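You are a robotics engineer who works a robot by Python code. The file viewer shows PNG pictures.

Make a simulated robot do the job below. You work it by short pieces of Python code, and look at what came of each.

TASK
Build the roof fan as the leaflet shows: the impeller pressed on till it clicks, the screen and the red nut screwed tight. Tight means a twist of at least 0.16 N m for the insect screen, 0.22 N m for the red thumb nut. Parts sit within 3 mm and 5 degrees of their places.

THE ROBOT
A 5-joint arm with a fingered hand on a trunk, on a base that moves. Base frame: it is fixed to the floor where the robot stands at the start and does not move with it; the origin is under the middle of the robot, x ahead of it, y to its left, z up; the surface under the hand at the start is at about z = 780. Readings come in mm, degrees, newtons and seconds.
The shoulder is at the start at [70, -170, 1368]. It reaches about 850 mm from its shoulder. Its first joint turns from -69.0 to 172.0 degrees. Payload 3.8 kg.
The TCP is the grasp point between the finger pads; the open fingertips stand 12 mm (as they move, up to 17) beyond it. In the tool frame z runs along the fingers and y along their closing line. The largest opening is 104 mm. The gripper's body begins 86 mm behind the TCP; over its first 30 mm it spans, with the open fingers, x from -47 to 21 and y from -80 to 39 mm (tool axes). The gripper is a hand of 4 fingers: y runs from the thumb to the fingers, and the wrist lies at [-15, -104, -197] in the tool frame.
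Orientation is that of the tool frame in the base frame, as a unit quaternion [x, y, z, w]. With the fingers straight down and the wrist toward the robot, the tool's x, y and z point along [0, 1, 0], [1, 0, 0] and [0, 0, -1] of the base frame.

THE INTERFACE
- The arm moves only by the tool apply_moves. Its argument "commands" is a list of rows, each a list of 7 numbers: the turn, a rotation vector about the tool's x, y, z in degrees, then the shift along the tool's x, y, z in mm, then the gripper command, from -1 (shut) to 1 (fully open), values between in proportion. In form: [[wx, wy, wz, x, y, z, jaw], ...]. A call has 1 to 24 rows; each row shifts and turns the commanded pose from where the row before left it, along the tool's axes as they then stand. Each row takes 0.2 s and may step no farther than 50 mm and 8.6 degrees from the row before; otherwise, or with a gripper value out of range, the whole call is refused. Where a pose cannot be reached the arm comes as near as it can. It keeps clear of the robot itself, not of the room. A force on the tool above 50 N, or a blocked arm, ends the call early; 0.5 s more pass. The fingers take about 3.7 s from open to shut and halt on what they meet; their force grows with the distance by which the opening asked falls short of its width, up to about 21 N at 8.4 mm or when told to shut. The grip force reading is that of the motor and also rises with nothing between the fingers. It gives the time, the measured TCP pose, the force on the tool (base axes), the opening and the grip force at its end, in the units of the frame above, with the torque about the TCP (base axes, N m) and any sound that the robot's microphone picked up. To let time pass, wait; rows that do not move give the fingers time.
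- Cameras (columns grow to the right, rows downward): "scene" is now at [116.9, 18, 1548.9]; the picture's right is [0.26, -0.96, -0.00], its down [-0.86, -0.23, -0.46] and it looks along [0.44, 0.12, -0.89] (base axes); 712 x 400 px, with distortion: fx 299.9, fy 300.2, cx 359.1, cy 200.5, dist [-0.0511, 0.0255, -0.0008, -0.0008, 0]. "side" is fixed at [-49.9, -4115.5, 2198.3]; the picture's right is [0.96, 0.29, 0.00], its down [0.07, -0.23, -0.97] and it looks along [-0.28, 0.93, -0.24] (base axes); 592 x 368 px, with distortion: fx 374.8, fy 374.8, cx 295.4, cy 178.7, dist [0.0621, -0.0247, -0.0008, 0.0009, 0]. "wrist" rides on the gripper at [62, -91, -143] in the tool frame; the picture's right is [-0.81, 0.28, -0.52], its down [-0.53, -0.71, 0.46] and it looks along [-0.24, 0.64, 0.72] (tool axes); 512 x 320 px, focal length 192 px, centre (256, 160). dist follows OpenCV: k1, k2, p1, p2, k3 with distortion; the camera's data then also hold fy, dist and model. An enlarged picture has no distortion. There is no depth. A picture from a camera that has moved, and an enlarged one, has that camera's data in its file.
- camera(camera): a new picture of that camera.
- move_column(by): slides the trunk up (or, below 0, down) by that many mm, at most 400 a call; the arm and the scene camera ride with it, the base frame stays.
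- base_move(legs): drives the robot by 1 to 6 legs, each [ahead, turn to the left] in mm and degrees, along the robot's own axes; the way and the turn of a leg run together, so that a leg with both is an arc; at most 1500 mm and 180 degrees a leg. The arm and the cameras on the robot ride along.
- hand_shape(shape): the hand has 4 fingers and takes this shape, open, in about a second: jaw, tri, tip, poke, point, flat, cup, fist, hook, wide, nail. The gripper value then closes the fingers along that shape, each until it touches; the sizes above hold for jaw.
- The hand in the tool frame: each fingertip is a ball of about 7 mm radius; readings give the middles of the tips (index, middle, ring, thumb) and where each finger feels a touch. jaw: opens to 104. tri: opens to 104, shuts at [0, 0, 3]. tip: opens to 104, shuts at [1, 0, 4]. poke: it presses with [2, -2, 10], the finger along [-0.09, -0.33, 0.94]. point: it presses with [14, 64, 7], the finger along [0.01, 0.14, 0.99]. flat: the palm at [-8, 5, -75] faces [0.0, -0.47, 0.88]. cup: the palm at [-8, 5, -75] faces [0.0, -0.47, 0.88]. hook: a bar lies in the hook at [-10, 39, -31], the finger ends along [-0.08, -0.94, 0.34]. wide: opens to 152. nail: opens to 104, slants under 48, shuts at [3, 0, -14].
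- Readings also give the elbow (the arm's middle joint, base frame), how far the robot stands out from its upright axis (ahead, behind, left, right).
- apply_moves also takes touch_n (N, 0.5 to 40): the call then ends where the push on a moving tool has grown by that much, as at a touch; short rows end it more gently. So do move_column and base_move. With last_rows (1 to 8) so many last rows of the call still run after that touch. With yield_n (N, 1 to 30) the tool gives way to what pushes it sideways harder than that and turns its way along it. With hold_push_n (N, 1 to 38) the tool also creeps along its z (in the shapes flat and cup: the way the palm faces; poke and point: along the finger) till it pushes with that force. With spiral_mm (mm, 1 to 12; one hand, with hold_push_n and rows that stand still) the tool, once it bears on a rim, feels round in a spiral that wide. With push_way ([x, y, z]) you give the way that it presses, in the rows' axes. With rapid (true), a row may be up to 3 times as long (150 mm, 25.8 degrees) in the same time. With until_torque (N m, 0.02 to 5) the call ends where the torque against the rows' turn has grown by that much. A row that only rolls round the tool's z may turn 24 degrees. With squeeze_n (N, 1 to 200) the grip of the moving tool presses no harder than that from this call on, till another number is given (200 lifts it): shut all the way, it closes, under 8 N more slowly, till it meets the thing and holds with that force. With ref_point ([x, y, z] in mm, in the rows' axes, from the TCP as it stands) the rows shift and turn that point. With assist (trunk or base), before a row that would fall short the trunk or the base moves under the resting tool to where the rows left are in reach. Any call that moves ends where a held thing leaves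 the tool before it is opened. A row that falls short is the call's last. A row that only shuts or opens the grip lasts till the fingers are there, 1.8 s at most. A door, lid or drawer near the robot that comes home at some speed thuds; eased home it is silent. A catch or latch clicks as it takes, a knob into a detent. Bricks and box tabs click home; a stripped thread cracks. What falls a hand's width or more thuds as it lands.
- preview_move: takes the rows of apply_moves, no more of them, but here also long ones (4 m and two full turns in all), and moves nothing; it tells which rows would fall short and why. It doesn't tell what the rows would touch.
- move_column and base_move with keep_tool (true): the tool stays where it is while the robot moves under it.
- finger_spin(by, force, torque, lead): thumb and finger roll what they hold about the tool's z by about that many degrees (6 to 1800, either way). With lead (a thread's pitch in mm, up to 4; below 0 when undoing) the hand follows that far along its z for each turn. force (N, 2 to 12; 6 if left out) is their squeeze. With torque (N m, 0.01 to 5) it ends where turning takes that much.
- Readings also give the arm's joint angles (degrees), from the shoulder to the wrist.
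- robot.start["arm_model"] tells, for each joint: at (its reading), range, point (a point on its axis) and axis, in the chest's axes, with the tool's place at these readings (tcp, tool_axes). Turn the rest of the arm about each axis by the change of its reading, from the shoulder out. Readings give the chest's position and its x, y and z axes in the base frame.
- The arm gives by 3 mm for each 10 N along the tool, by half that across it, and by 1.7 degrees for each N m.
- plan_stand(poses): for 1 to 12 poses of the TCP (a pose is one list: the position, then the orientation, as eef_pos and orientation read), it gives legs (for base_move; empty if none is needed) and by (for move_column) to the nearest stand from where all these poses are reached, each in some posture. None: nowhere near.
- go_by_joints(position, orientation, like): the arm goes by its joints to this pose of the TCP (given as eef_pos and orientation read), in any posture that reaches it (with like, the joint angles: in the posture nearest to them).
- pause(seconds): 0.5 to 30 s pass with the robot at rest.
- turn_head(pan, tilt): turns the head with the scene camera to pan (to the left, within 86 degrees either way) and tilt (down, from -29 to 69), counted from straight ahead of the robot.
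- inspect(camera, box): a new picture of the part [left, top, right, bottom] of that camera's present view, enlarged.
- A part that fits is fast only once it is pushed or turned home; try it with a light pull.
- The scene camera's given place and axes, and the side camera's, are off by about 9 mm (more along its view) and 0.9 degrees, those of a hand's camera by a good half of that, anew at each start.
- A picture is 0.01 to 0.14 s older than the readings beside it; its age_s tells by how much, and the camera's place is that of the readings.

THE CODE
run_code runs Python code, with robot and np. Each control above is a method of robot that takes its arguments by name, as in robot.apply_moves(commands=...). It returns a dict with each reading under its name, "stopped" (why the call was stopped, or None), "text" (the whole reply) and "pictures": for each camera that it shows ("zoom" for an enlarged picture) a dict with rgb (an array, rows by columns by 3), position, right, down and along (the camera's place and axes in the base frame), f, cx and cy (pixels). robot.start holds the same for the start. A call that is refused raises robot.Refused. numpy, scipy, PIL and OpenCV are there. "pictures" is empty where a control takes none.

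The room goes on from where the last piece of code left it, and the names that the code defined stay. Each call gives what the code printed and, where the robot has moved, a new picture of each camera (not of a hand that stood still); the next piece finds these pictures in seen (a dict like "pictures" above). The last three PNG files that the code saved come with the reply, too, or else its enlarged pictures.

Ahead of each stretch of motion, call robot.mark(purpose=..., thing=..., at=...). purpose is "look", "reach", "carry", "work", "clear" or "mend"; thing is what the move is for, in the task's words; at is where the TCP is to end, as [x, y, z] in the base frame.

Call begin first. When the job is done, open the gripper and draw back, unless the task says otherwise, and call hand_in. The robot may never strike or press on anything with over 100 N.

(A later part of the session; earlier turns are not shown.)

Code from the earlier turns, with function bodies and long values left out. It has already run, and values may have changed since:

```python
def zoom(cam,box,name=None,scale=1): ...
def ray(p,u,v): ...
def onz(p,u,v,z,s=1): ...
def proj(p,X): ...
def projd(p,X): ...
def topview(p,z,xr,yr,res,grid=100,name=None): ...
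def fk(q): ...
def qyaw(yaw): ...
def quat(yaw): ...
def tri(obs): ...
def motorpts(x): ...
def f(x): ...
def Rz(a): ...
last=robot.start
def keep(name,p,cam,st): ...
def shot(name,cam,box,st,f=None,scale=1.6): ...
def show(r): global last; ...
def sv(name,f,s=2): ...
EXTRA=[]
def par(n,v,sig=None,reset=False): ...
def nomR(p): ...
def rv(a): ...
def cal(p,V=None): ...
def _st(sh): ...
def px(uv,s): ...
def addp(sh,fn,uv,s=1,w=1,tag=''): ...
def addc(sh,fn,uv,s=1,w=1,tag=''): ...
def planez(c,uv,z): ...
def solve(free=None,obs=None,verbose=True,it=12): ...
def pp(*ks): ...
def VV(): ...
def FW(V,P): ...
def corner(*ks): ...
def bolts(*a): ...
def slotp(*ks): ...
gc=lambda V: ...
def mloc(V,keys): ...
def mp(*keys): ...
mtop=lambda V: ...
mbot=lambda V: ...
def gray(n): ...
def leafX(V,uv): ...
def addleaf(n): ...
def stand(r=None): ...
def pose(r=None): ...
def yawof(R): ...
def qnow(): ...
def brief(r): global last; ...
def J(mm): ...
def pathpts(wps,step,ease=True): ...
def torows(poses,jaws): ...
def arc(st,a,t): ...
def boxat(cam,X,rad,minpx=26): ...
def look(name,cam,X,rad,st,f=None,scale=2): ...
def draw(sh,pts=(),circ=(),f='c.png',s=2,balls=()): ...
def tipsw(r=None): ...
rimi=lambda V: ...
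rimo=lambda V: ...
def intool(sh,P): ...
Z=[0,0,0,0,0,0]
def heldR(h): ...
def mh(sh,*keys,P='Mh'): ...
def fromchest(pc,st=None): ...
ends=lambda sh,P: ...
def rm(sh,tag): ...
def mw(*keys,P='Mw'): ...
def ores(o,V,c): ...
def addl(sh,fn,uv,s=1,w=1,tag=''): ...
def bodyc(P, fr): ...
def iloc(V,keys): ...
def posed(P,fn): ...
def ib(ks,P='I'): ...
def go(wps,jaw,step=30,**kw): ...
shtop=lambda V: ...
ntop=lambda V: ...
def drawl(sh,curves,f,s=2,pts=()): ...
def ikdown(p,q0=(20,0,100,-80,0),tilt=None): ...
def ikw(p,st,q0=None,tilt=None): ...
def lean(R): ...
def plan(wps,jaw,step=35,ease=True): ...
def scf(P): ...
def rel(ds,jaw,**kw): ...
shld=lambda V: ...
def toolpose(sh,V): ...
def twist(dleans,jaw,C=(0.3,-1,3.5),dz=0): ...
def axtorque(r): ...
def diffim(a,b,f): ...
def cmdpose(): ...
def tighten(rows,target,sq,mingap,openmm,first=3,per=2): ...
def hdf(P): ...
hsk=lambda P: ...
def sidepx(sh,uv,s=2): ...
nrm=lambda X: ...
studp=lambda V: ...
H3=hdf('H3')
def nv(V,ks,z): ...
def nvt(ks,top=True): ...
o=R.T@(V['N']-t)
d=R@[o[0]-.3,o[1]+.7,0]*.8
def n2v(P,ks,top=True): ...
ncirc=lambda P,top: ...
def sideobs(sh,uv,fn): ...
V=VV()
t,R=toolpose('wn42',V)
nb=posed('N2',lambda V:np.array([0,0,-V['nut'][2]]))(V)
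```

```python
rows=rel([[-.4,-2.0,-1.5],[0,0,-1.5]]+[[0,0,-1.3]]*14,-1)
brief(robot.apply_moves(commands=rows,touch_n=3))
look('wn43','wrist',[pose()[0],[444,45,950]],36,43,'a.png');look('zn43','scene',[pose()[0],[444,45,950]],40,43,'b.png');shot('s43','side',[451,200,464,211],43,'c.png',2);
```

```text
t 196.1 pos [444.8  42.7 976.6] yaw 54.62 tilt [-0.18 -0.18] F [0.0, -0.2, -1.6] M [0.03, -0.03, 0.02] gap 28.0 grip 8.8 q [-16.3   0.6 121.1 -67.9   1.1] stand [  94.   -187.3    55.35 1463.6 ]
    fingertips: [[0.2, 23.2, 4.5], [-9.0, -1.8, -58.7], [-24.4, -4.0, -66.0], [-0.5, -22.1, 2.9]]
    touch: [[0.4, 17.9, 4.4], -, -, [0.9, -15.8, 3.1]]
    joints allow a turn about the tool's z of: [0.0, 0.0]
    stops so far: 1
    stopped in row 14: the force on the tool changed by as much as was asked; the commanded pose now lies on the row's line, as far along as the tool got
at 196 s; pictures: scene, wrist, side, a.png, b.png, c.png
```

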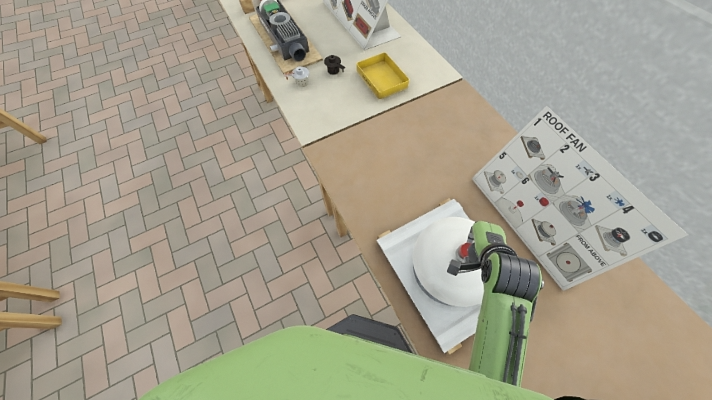

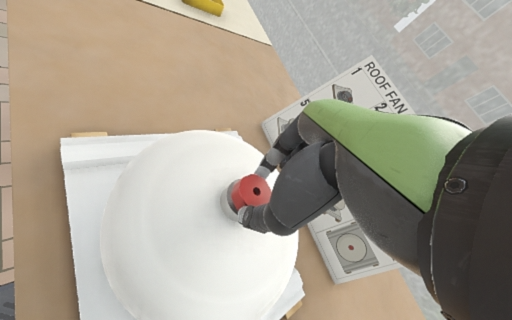

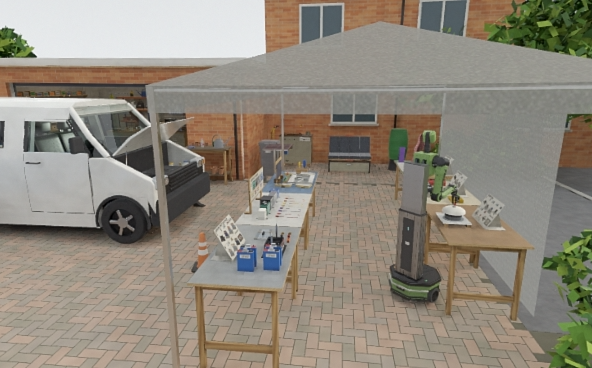

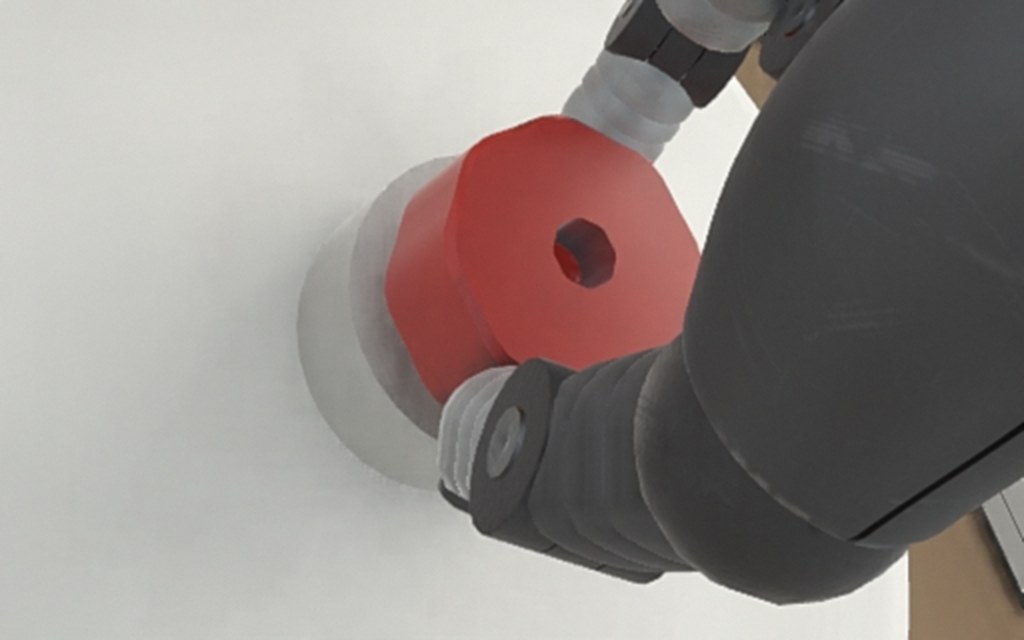

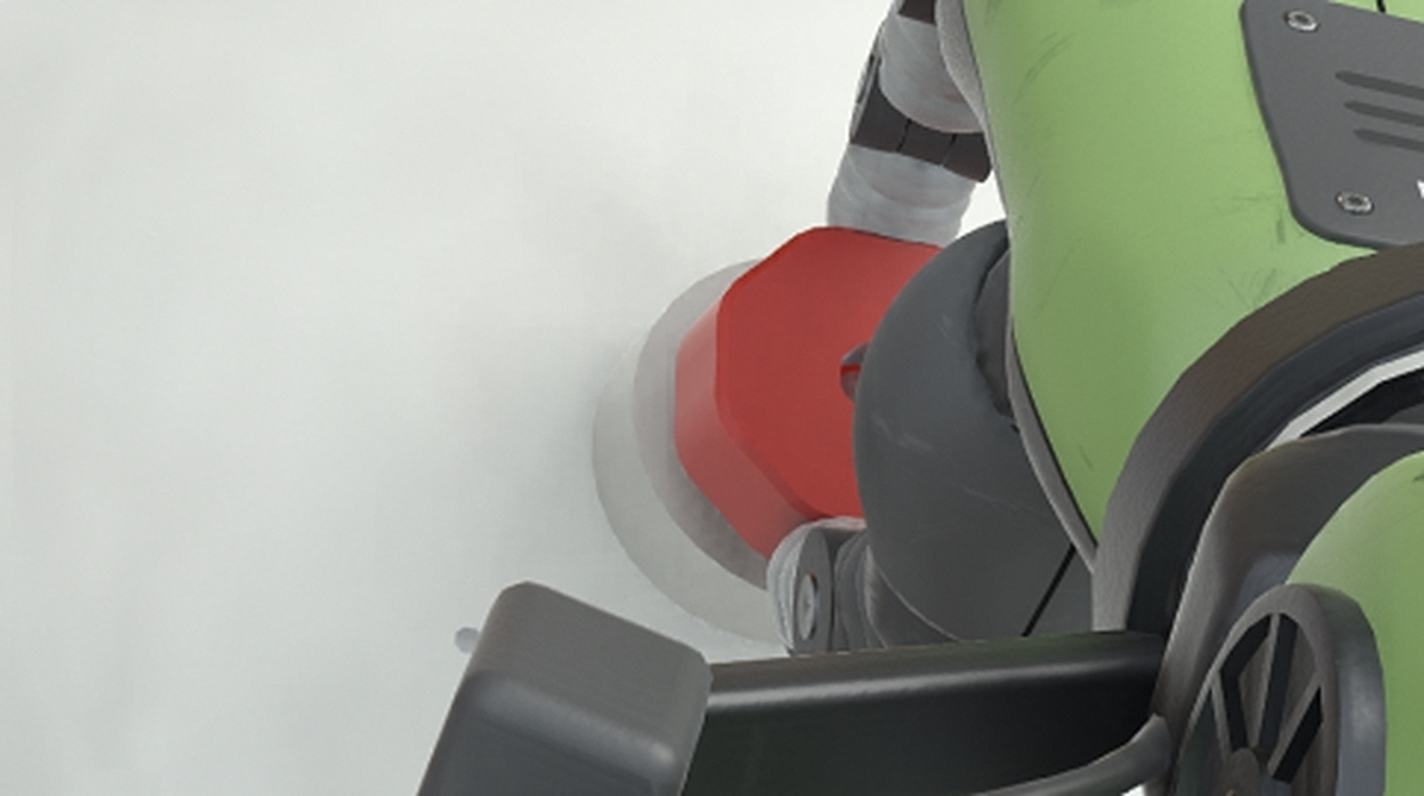

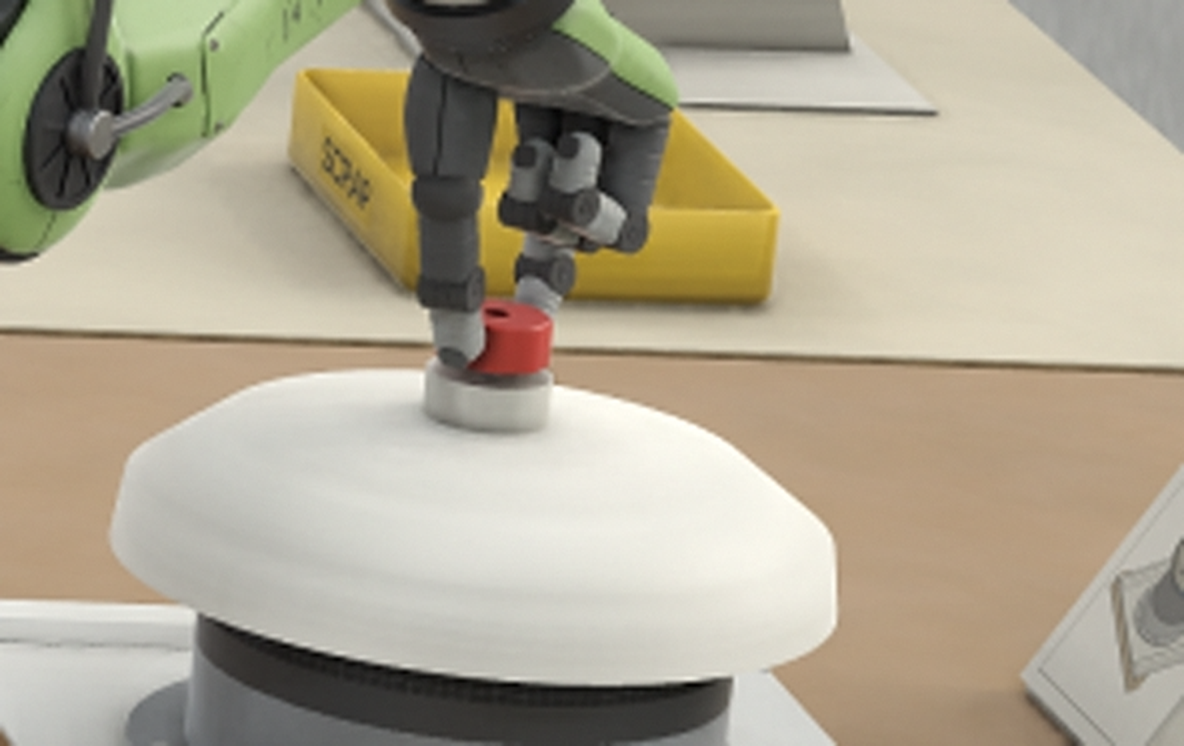

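```python
robot.mark(purpose='work',thing='red thumb nut',at=[444.6,43.5,971.5])
brief(robot.finger_spin(by=200,force=8,torque=0.12,lead=3.5))
look('wn44','wrist',[pose()[0],[444,45,950]],36,44,'a.png');look('zn44','scene',[pose()[0],[444,45,950]],40,44,'b.png');shot('s44','side',[451,200,464,211],44,'c.png',2);
```

```text
t 208.8 pos [444.   41.9 974.5] yaw 54.62 tilt [-0.18 -0.18] F [-0.3, 1.0, 0.2] M [0.03, -0.02, 0.03] gap 29.4 grip 0.1 q [-16.5   0.5 120.9 -67.6   1.1] stand [  93.9  -187.5    55.35 1463.7 ]
    fingertips: [[8.6, 24.5, 5.0], [-9.4, -3.0, -51.5], [-24.4, -5.2, -59.1], [-9.3, -23.6, 3.2]]
    stops so far: 1
    fingers rolled: 204.0
    strokes: 6
at 209 s; pictures: scene, wrist, side, a.png, b.png, c.png
```

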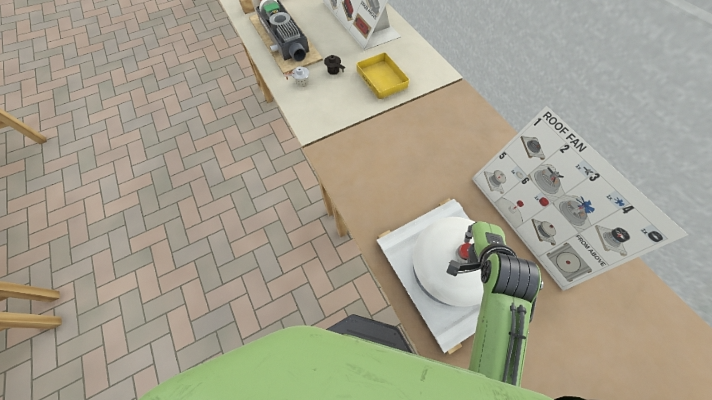

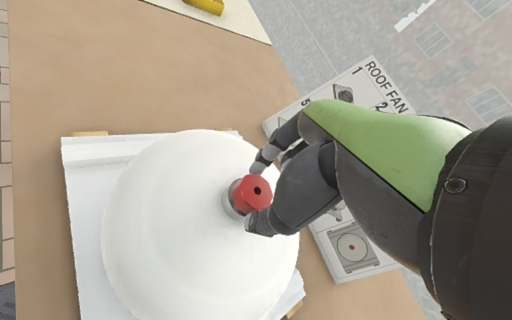

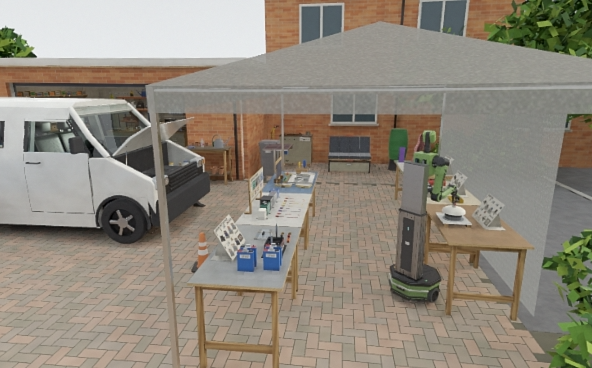

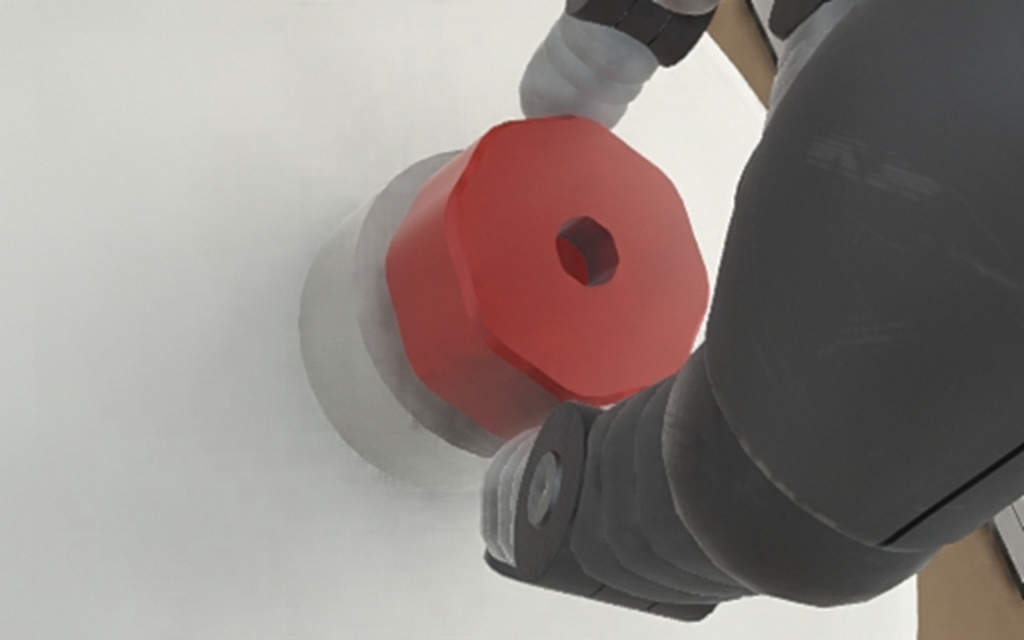

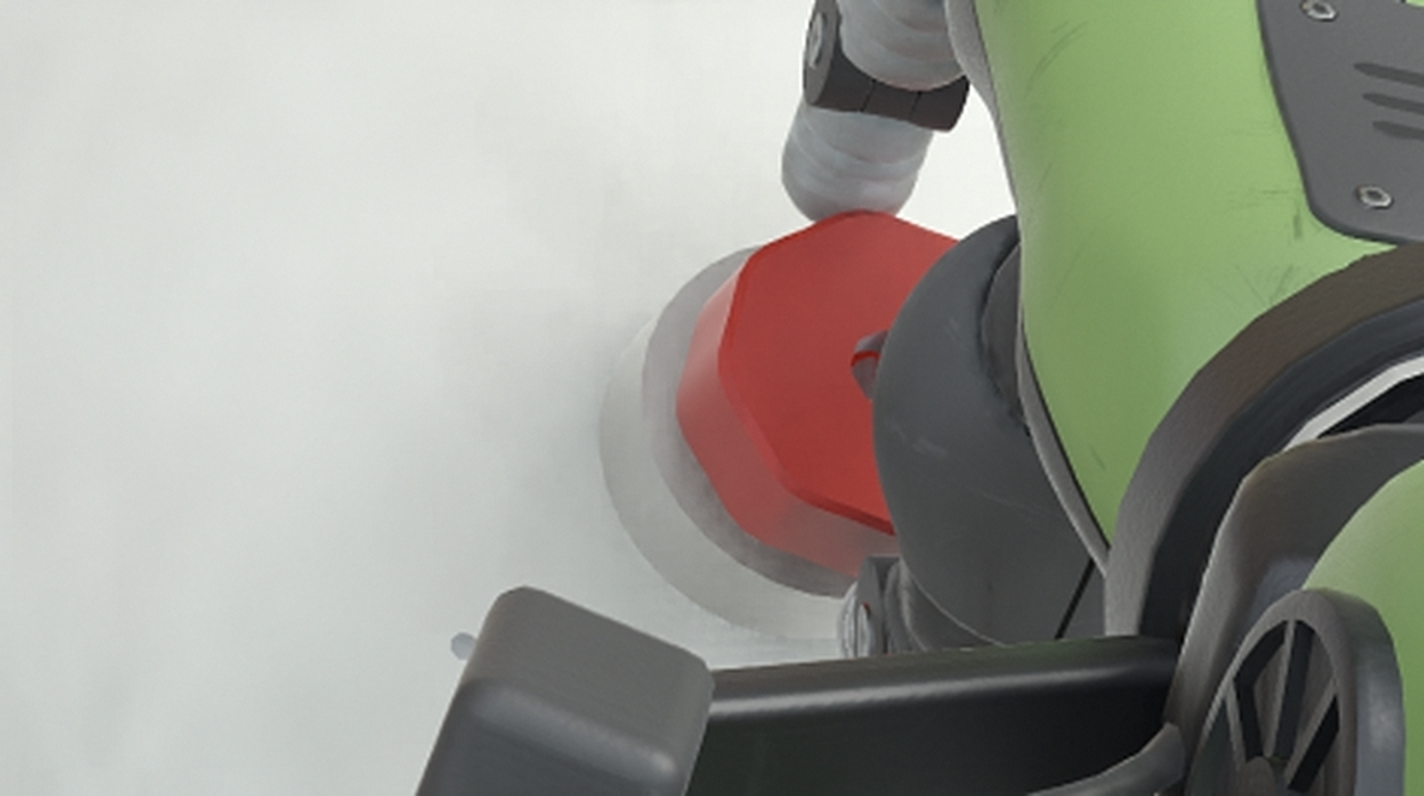

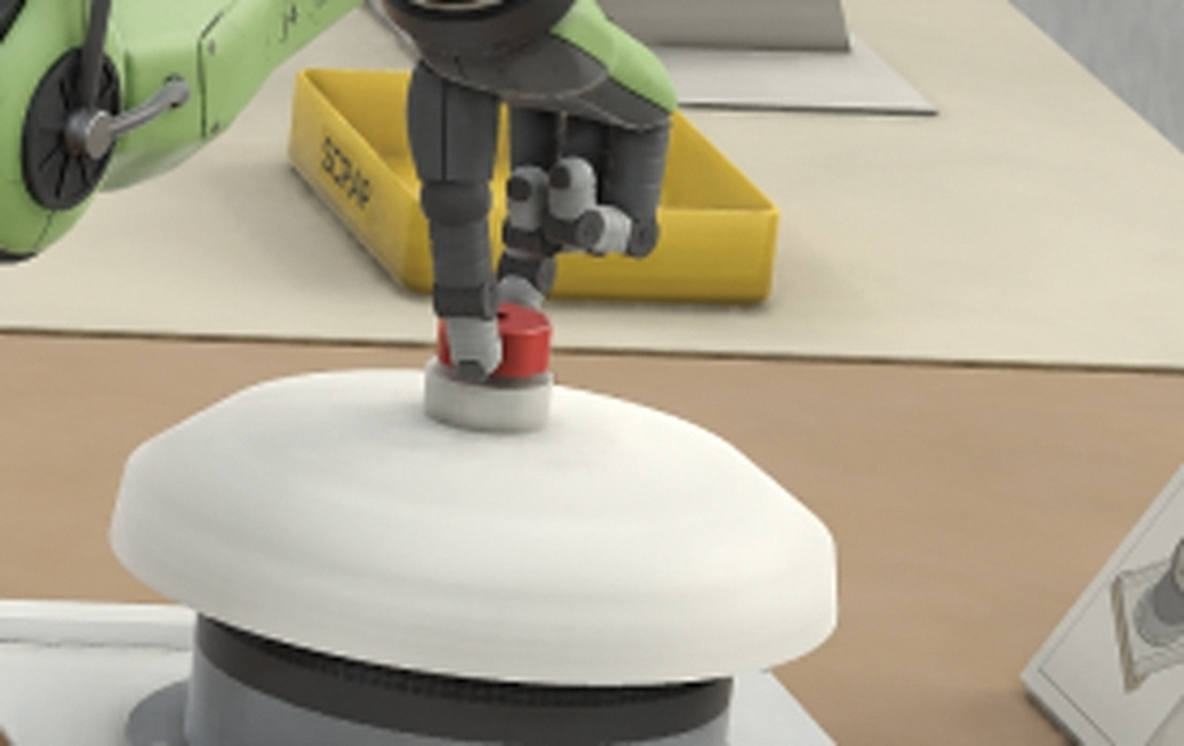

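```python
brief(robot.finger_spin(by=760,force=8,torque=0.12,lead=1.5))
look('wn45','wrist',[pose()[0],[444,45,950]],36,45,'a.png');look('zn45','scene',[pose()[0],[444,45,950]],40,45,'b.png');shot('s45','side',[451,200,464,211],45,'c.png',2);
```

```text
t 249.1 pos [443.3  42.3 971.9] yaw 54.62 tilt [-0.18 -0.18] F [0.0, -0.8, -0.3] M [0.03, 0.01, 0.01] gap 30.6 grip 0.1 q [-16.5   0.5 120.2 -66.9   1.1] stand [  93.7  -187.5    55.35 1463.7 ]
    mean force: [-0.01, 0.01, 0.04]
    fingertips: [[8.5, 26.1, 4.0], [-9.8, -2.9, -51.1], [-25.3, -5.4, -58.4], [-8.9, -22.9, 4.3]]
    stops so far: 1
    fingers rolled: 763.0
    strokes: 19
at 249 s; pictures: scene, wrist, side, a.png, b.png, c.png
```

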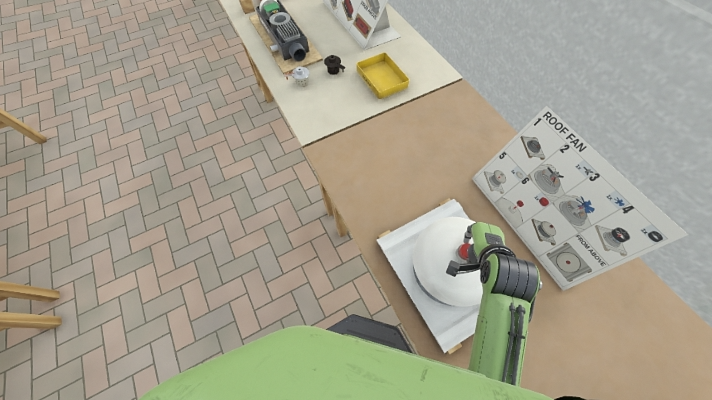

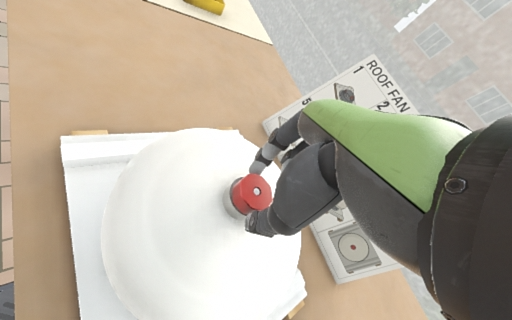

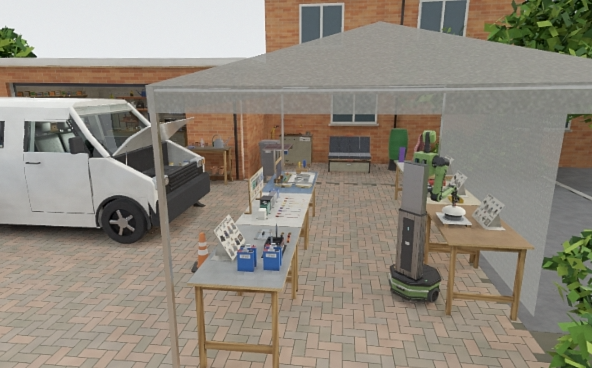

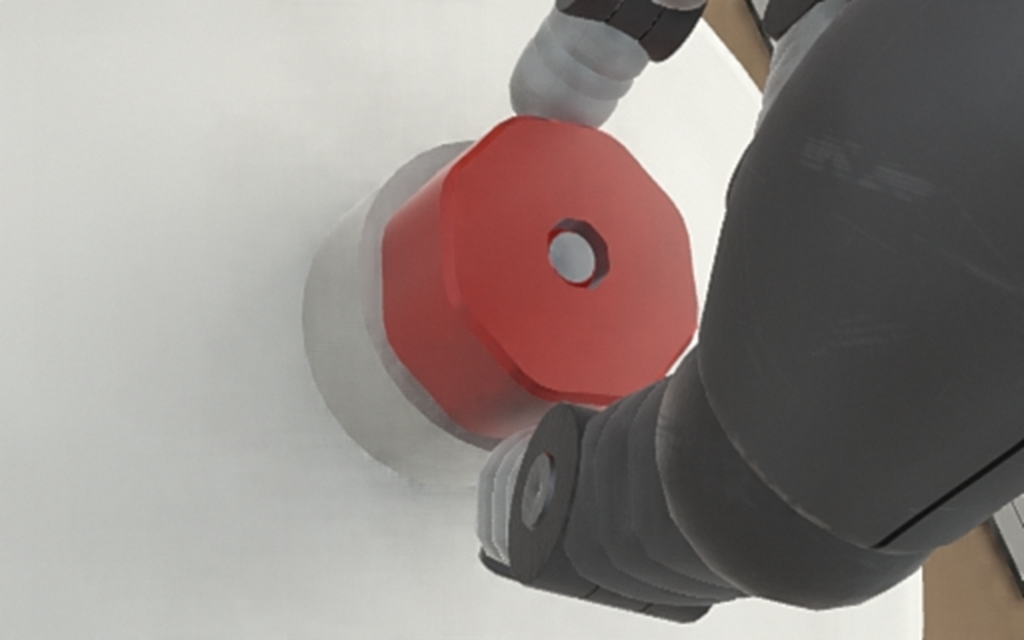

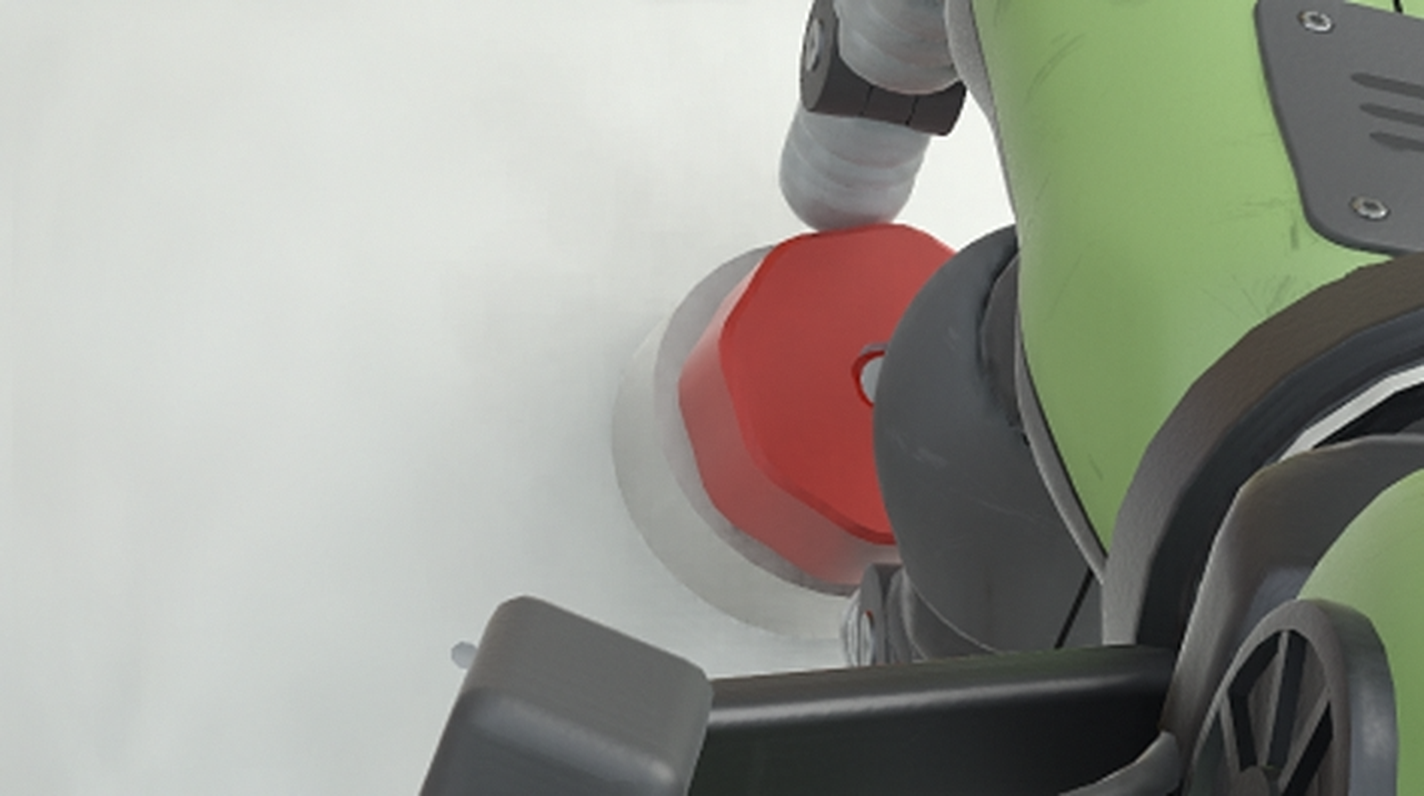

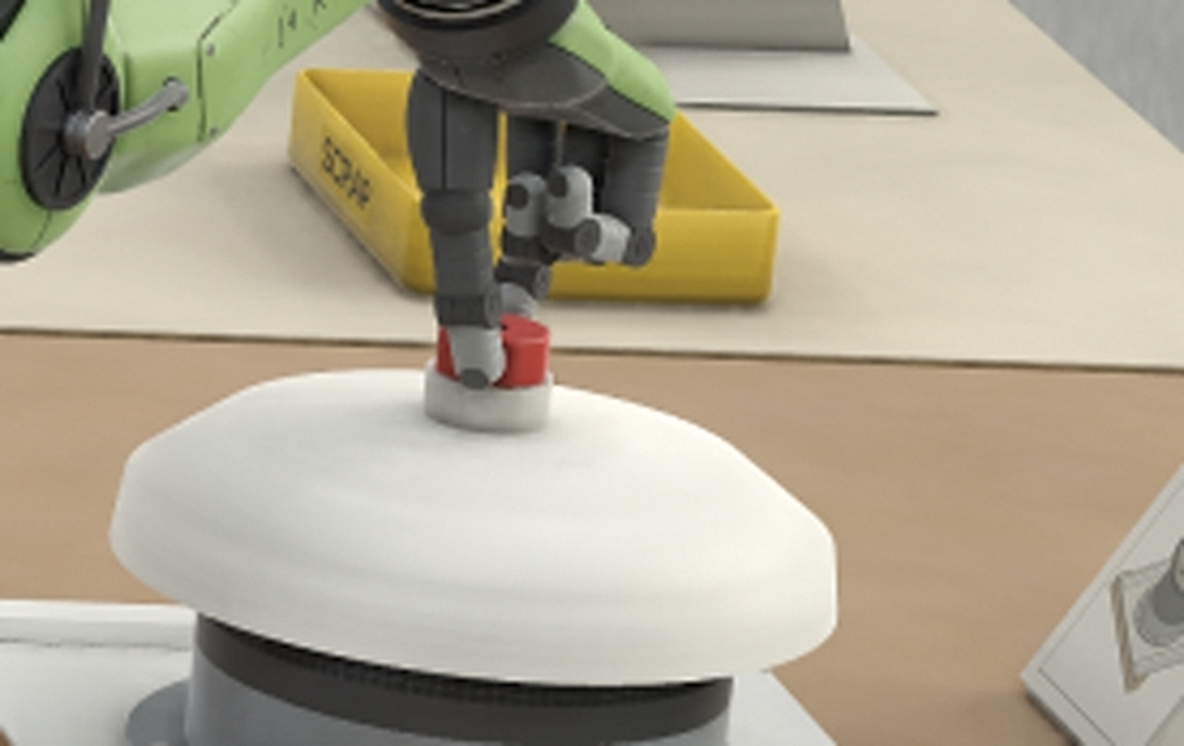

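```python
print(pose(), stand())
print(last['text'])
```

```text
(array([443.3,  42.3, 971.9]), array([[-0.82,  0.58, -0.  ],
       [ 0.58,  0.82, -0.  ],
       [ 0.  , -0.  , -1.  ]])) (93.7, -187.5, np.float64(55.35485289167808), 1463.7)
clock: 249.1
eef_pos: [443.3, 42.3, 971.9]
orientation: [0.304, 0.953, -0.002, -0.001]
contact_force: [0.0, -0.8, -0.3]
mean force: [-0.01, 0.01, 0.04]
moment: [0.03, 0.01, 0.01]
finger_gap: 30.6
gripper_force: 0.1
shape: tip
fingertips: [[8.5, 26.1, 4.0], [-9.8, -2.9, -51.1], [-25.3, -5.4, -58.4], [-8.9, -22.9, 4.3]]
joint angles: [-16.5, 0.5, 0.0, 120.2, 0.0, -66.9, 1.1]
elbow: [235.9, -282.3, 1131.9]
trunk travel left (down, up): [-917.0, 23.0]
robot x, y, heading: [99.1, -186.7, 55.5]
stands out: [439.0, 272.0, 309.0, 309.0]
chest position: [93.7, -187.5, 1463.7]
chest axes: [[0.5685, 0.8227, 0.0001], [-0.8227, 0.5685, 0.0001], [0.0, -0.0001, 1.0]]
head pan, tilt: [15.3, 62.7]
stops so far: 1
fingers rolled: 763.0
strokes: 19
at 249 s; pictures: none, as the robot has not moved
```

```python
shot('s46','side',[451,200,464,211],46,'c.png',2)
r=robot.camera(camera='wrist')
from PIL import Image
Image.fromarray(r['pictures']['wrist']['rgb']).resize((1536,960),Image.LANCZOS).save('a.png')
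r=robot.camera(camera='scene')
Image.fromarray(r['pictures']['scene']['rgb']).resize((1424,800),Image.LANCZOS).save('b.png')
```

```text
at 249 s; pictures: c.png, a.png, b.png
```

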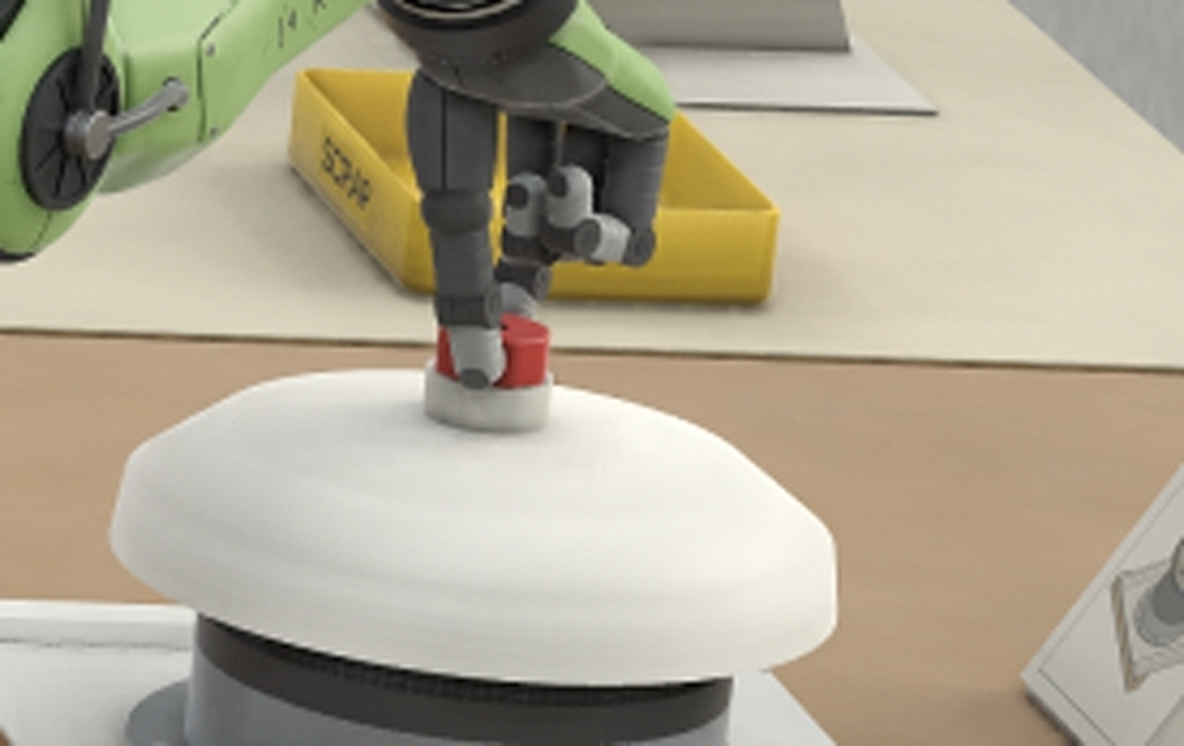

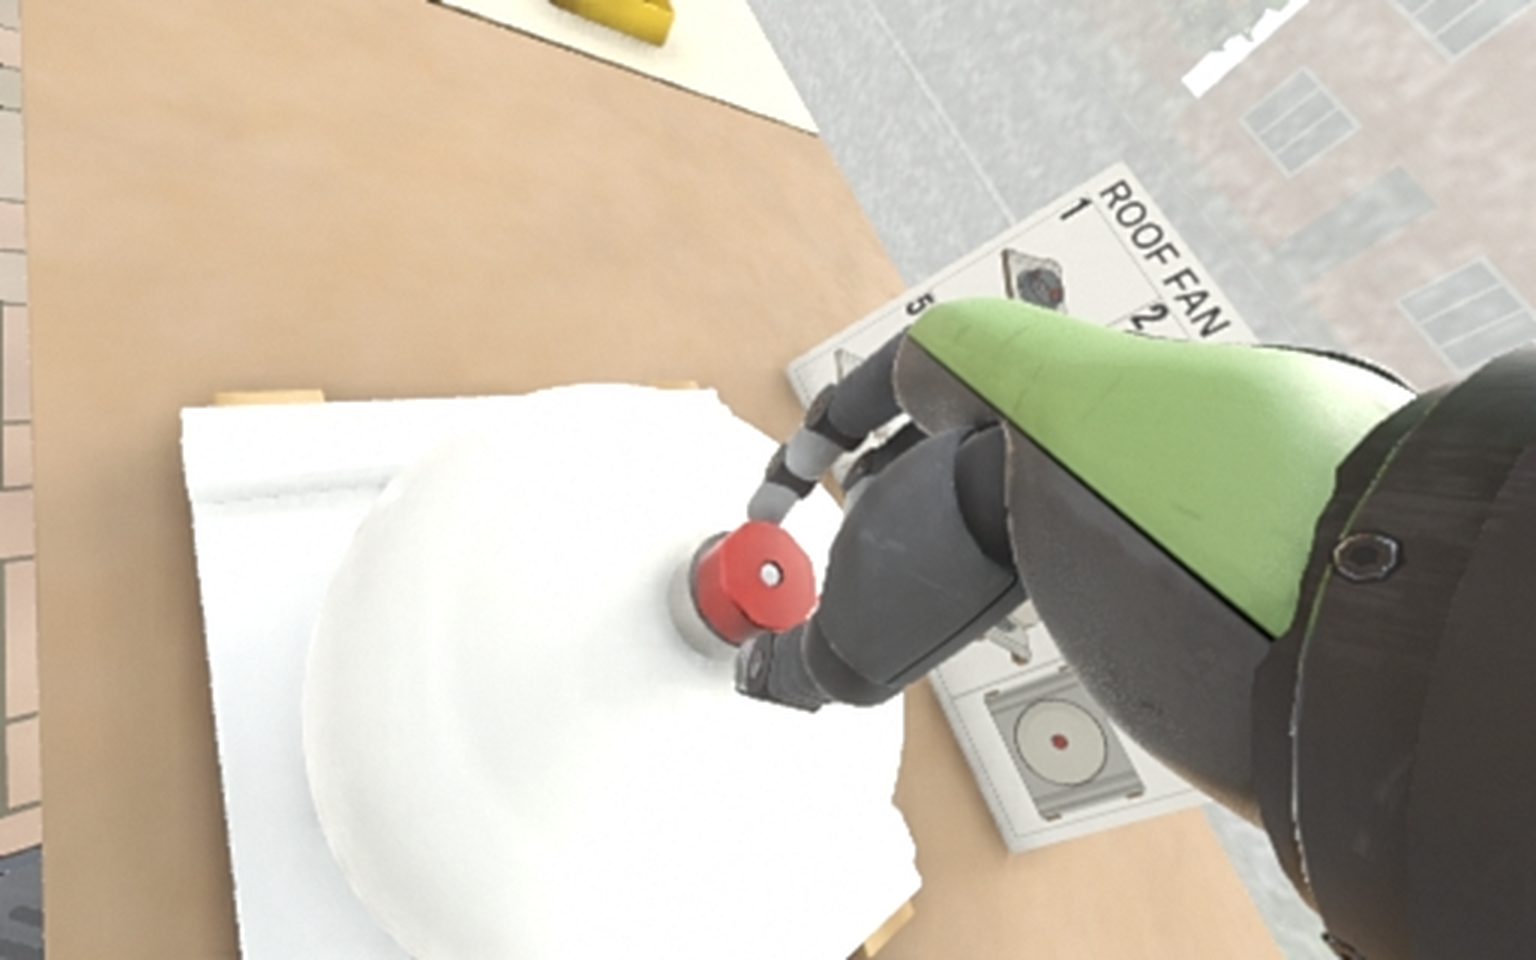

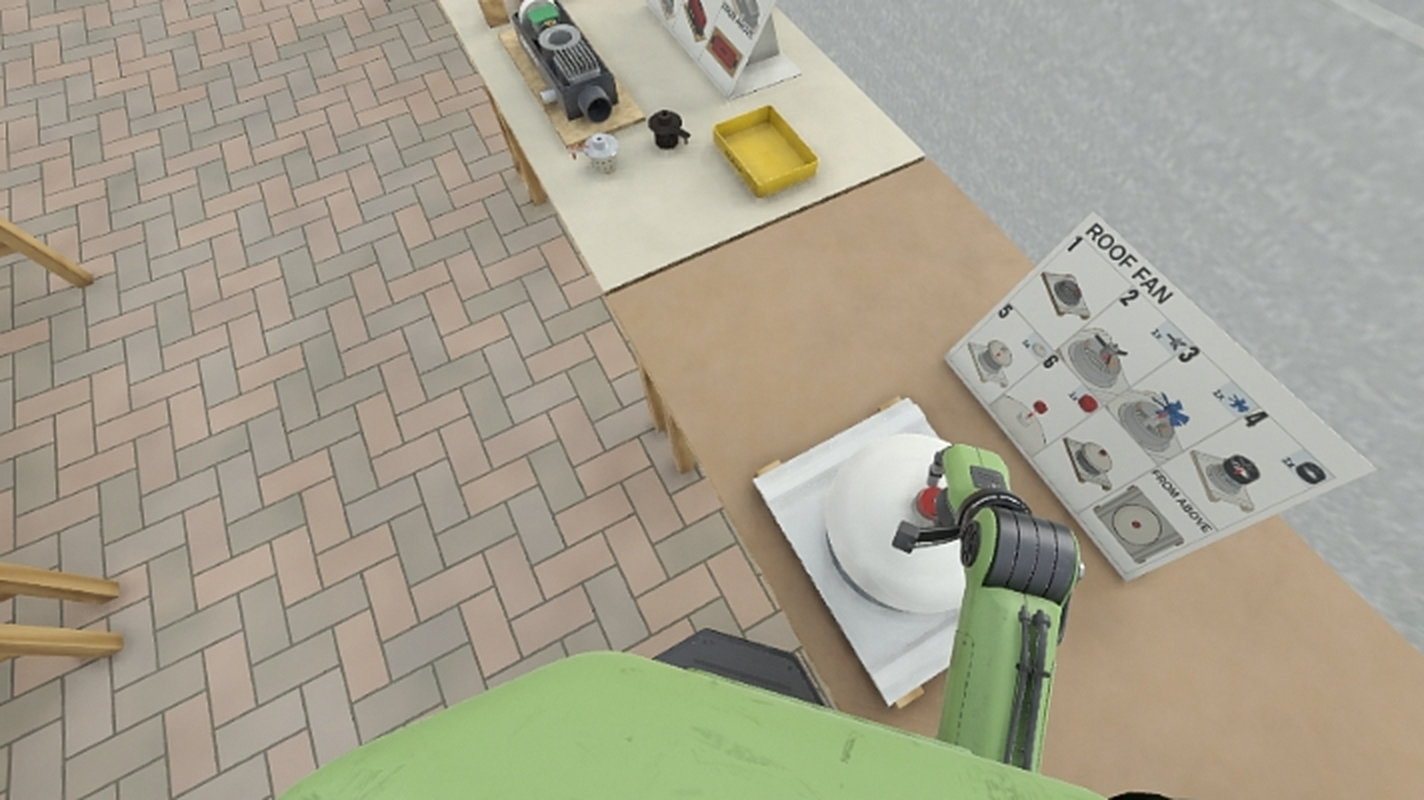

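```python
robot.mark(purpose='work',thing='red thumb nut',at=[443.3,42.3,971])
r=brief(robot.finger_spin(by=300,force=8,torque=0.12,lead=1))
shot('s47','side',[451,200,464,211],47,'c.png',2)
```

```text
t 258.4 pos [443.2  42.4 972. ] yaw 54.62 tilt [-0.18 -0.18] F [0.4, 0.0, -0.1] M [0.02, 0.01, 0.0] gap 37.8 grip 0.0 q [-16.5   0.5 120.3 -66.9   1. ] stand [  93.6  -187.3    55.34 1463.7 ]
    mean force: [0.39, 0.61, 0.04]
    fingertips: [[-1.4, 26.3, 4.0], [-9.4, -4.9, -50.6], [-25.3, -5.4, -58.4], [1.5, -26.1, 3.1]]
    stops so far: 1
    fingers rolled: 120.0
    strokes: 3
    stopped: the twist at the wrist rose to the torque asked for
at 258 s; pictures: scene, wrist, side, c.png
```

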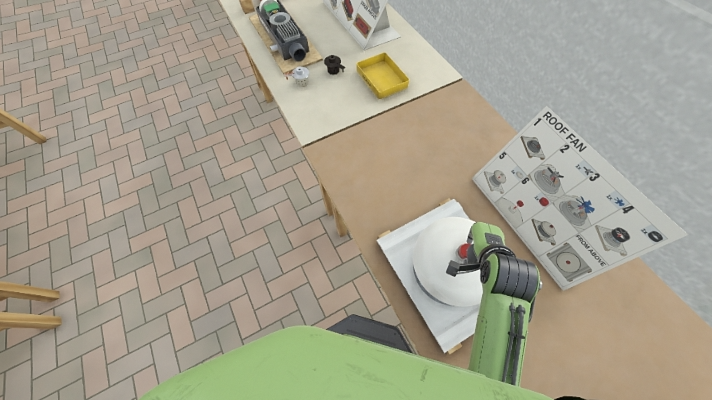

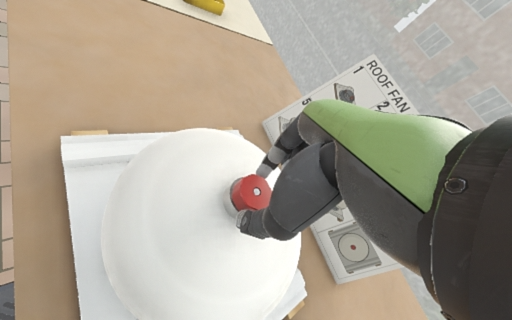

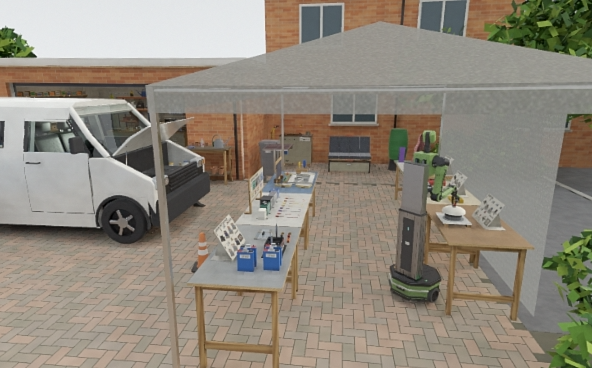

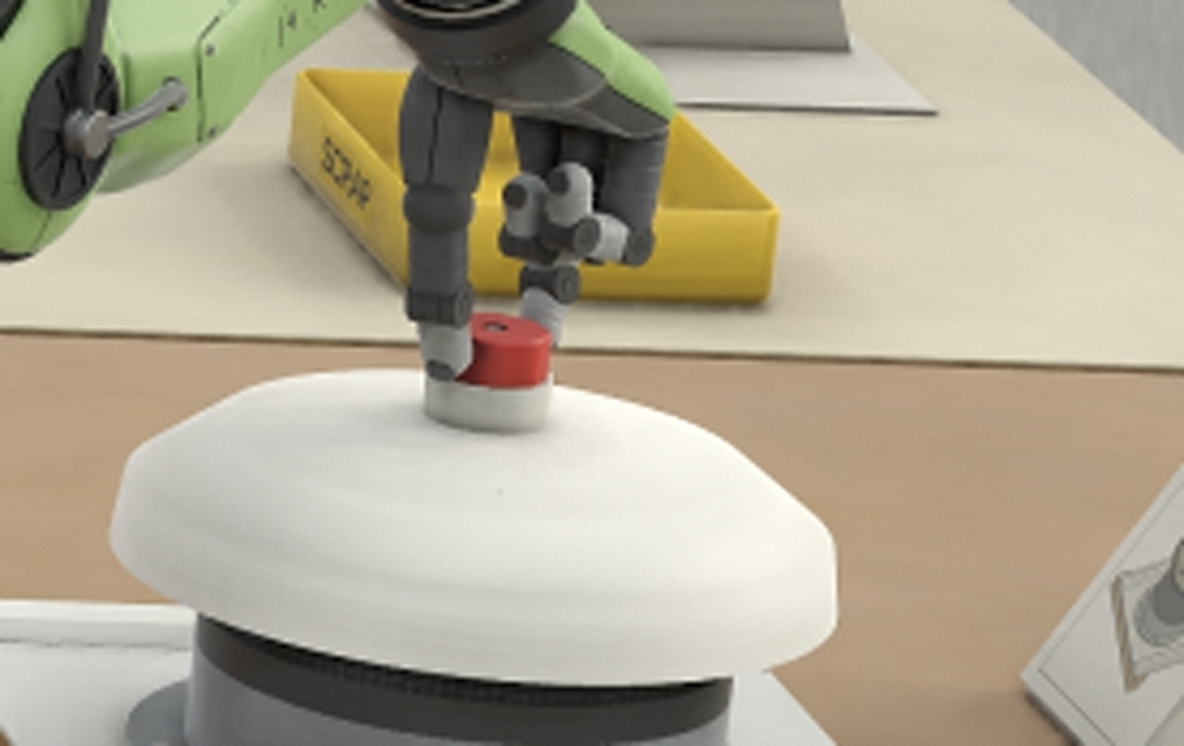

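```python
TILT=-4
rows=plan([[444.3,44.8,985]],J(60),3)
print(np.round(rows,2))
print(robot.preview_move(commands=rows)['text'])
st=stand()
for tl in range(-8,12,2):
    a=ikw(np.array([444.3,44.8,970.5]),st,qnow(),tl);print(tl,np.round(a[0],1),np.round(a[1],2),round(a[2],1))
r=robot.inspect(camera='wrist',box=[210,160,300,225])
Image.fromarray(r['pictures']['zoom']['rgb']).resize((1024,740),Image.LANCZOS).save('a.png')
```

```text
[[-0.05 -0.67 -1.06  0.06  0.28 -1.45  0.15]
 [-0.06 -0.67 -1.07  0.05  0.45 -2.31  0.15]
 [-0.07 -0.68 -1.07  0.02  0.54 -2.75  0.15]
 [-0.09 -0.68 -1.07 -0.02  0.55 -2.75  0.15]
 [-0.1  -0.68 -1.07 -0.05  0.46 -2.31  0.15]
 [-0.11 -0.68 -1.06 -0.06  0.29 -1.44  0.15]]
every row is in reach
fingertips at the last pose, as now bent (base frame): [[460.0, 68.0, 980.0], [448.0, 39.0, 1035.0], [460.0, 30.0, 1044.0], [432.0, 23.0, 981.0]]
-8 [-16.3  -1.1 120.  -66.  -14.9] 0.01 66.9
-6 [-16.2  -0.8 120.  -66.4 -11.1] 0.01 64.0
-4 [-16.1  -0.4 119.9 -66.6  -7.2] 0.01 61.0
-2 [-16.1  -0.  119.9 -66.7  -3.3] 0.01 58.0
0 [-16.3   0.3 119.9 -66.7   0.6] 0.01 55.0
2 [-16.4   0.7 119.9 -66.5   4.4] 0.01 52.0
4 [-16.7   1.  120.  -66.1   8.3] 0.01 49.0
6 [-17.1   1.4 120.  -65.5  12.1] 0.01 46.1
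8 [-17.5   1.7 120.  -64.8  15.8] 0.01 43.3
10 [-18.    2.  120.1 -64.   19.4] 0.01 40.6
at 258 s; pictures: scene, wrist, side, a.png
```

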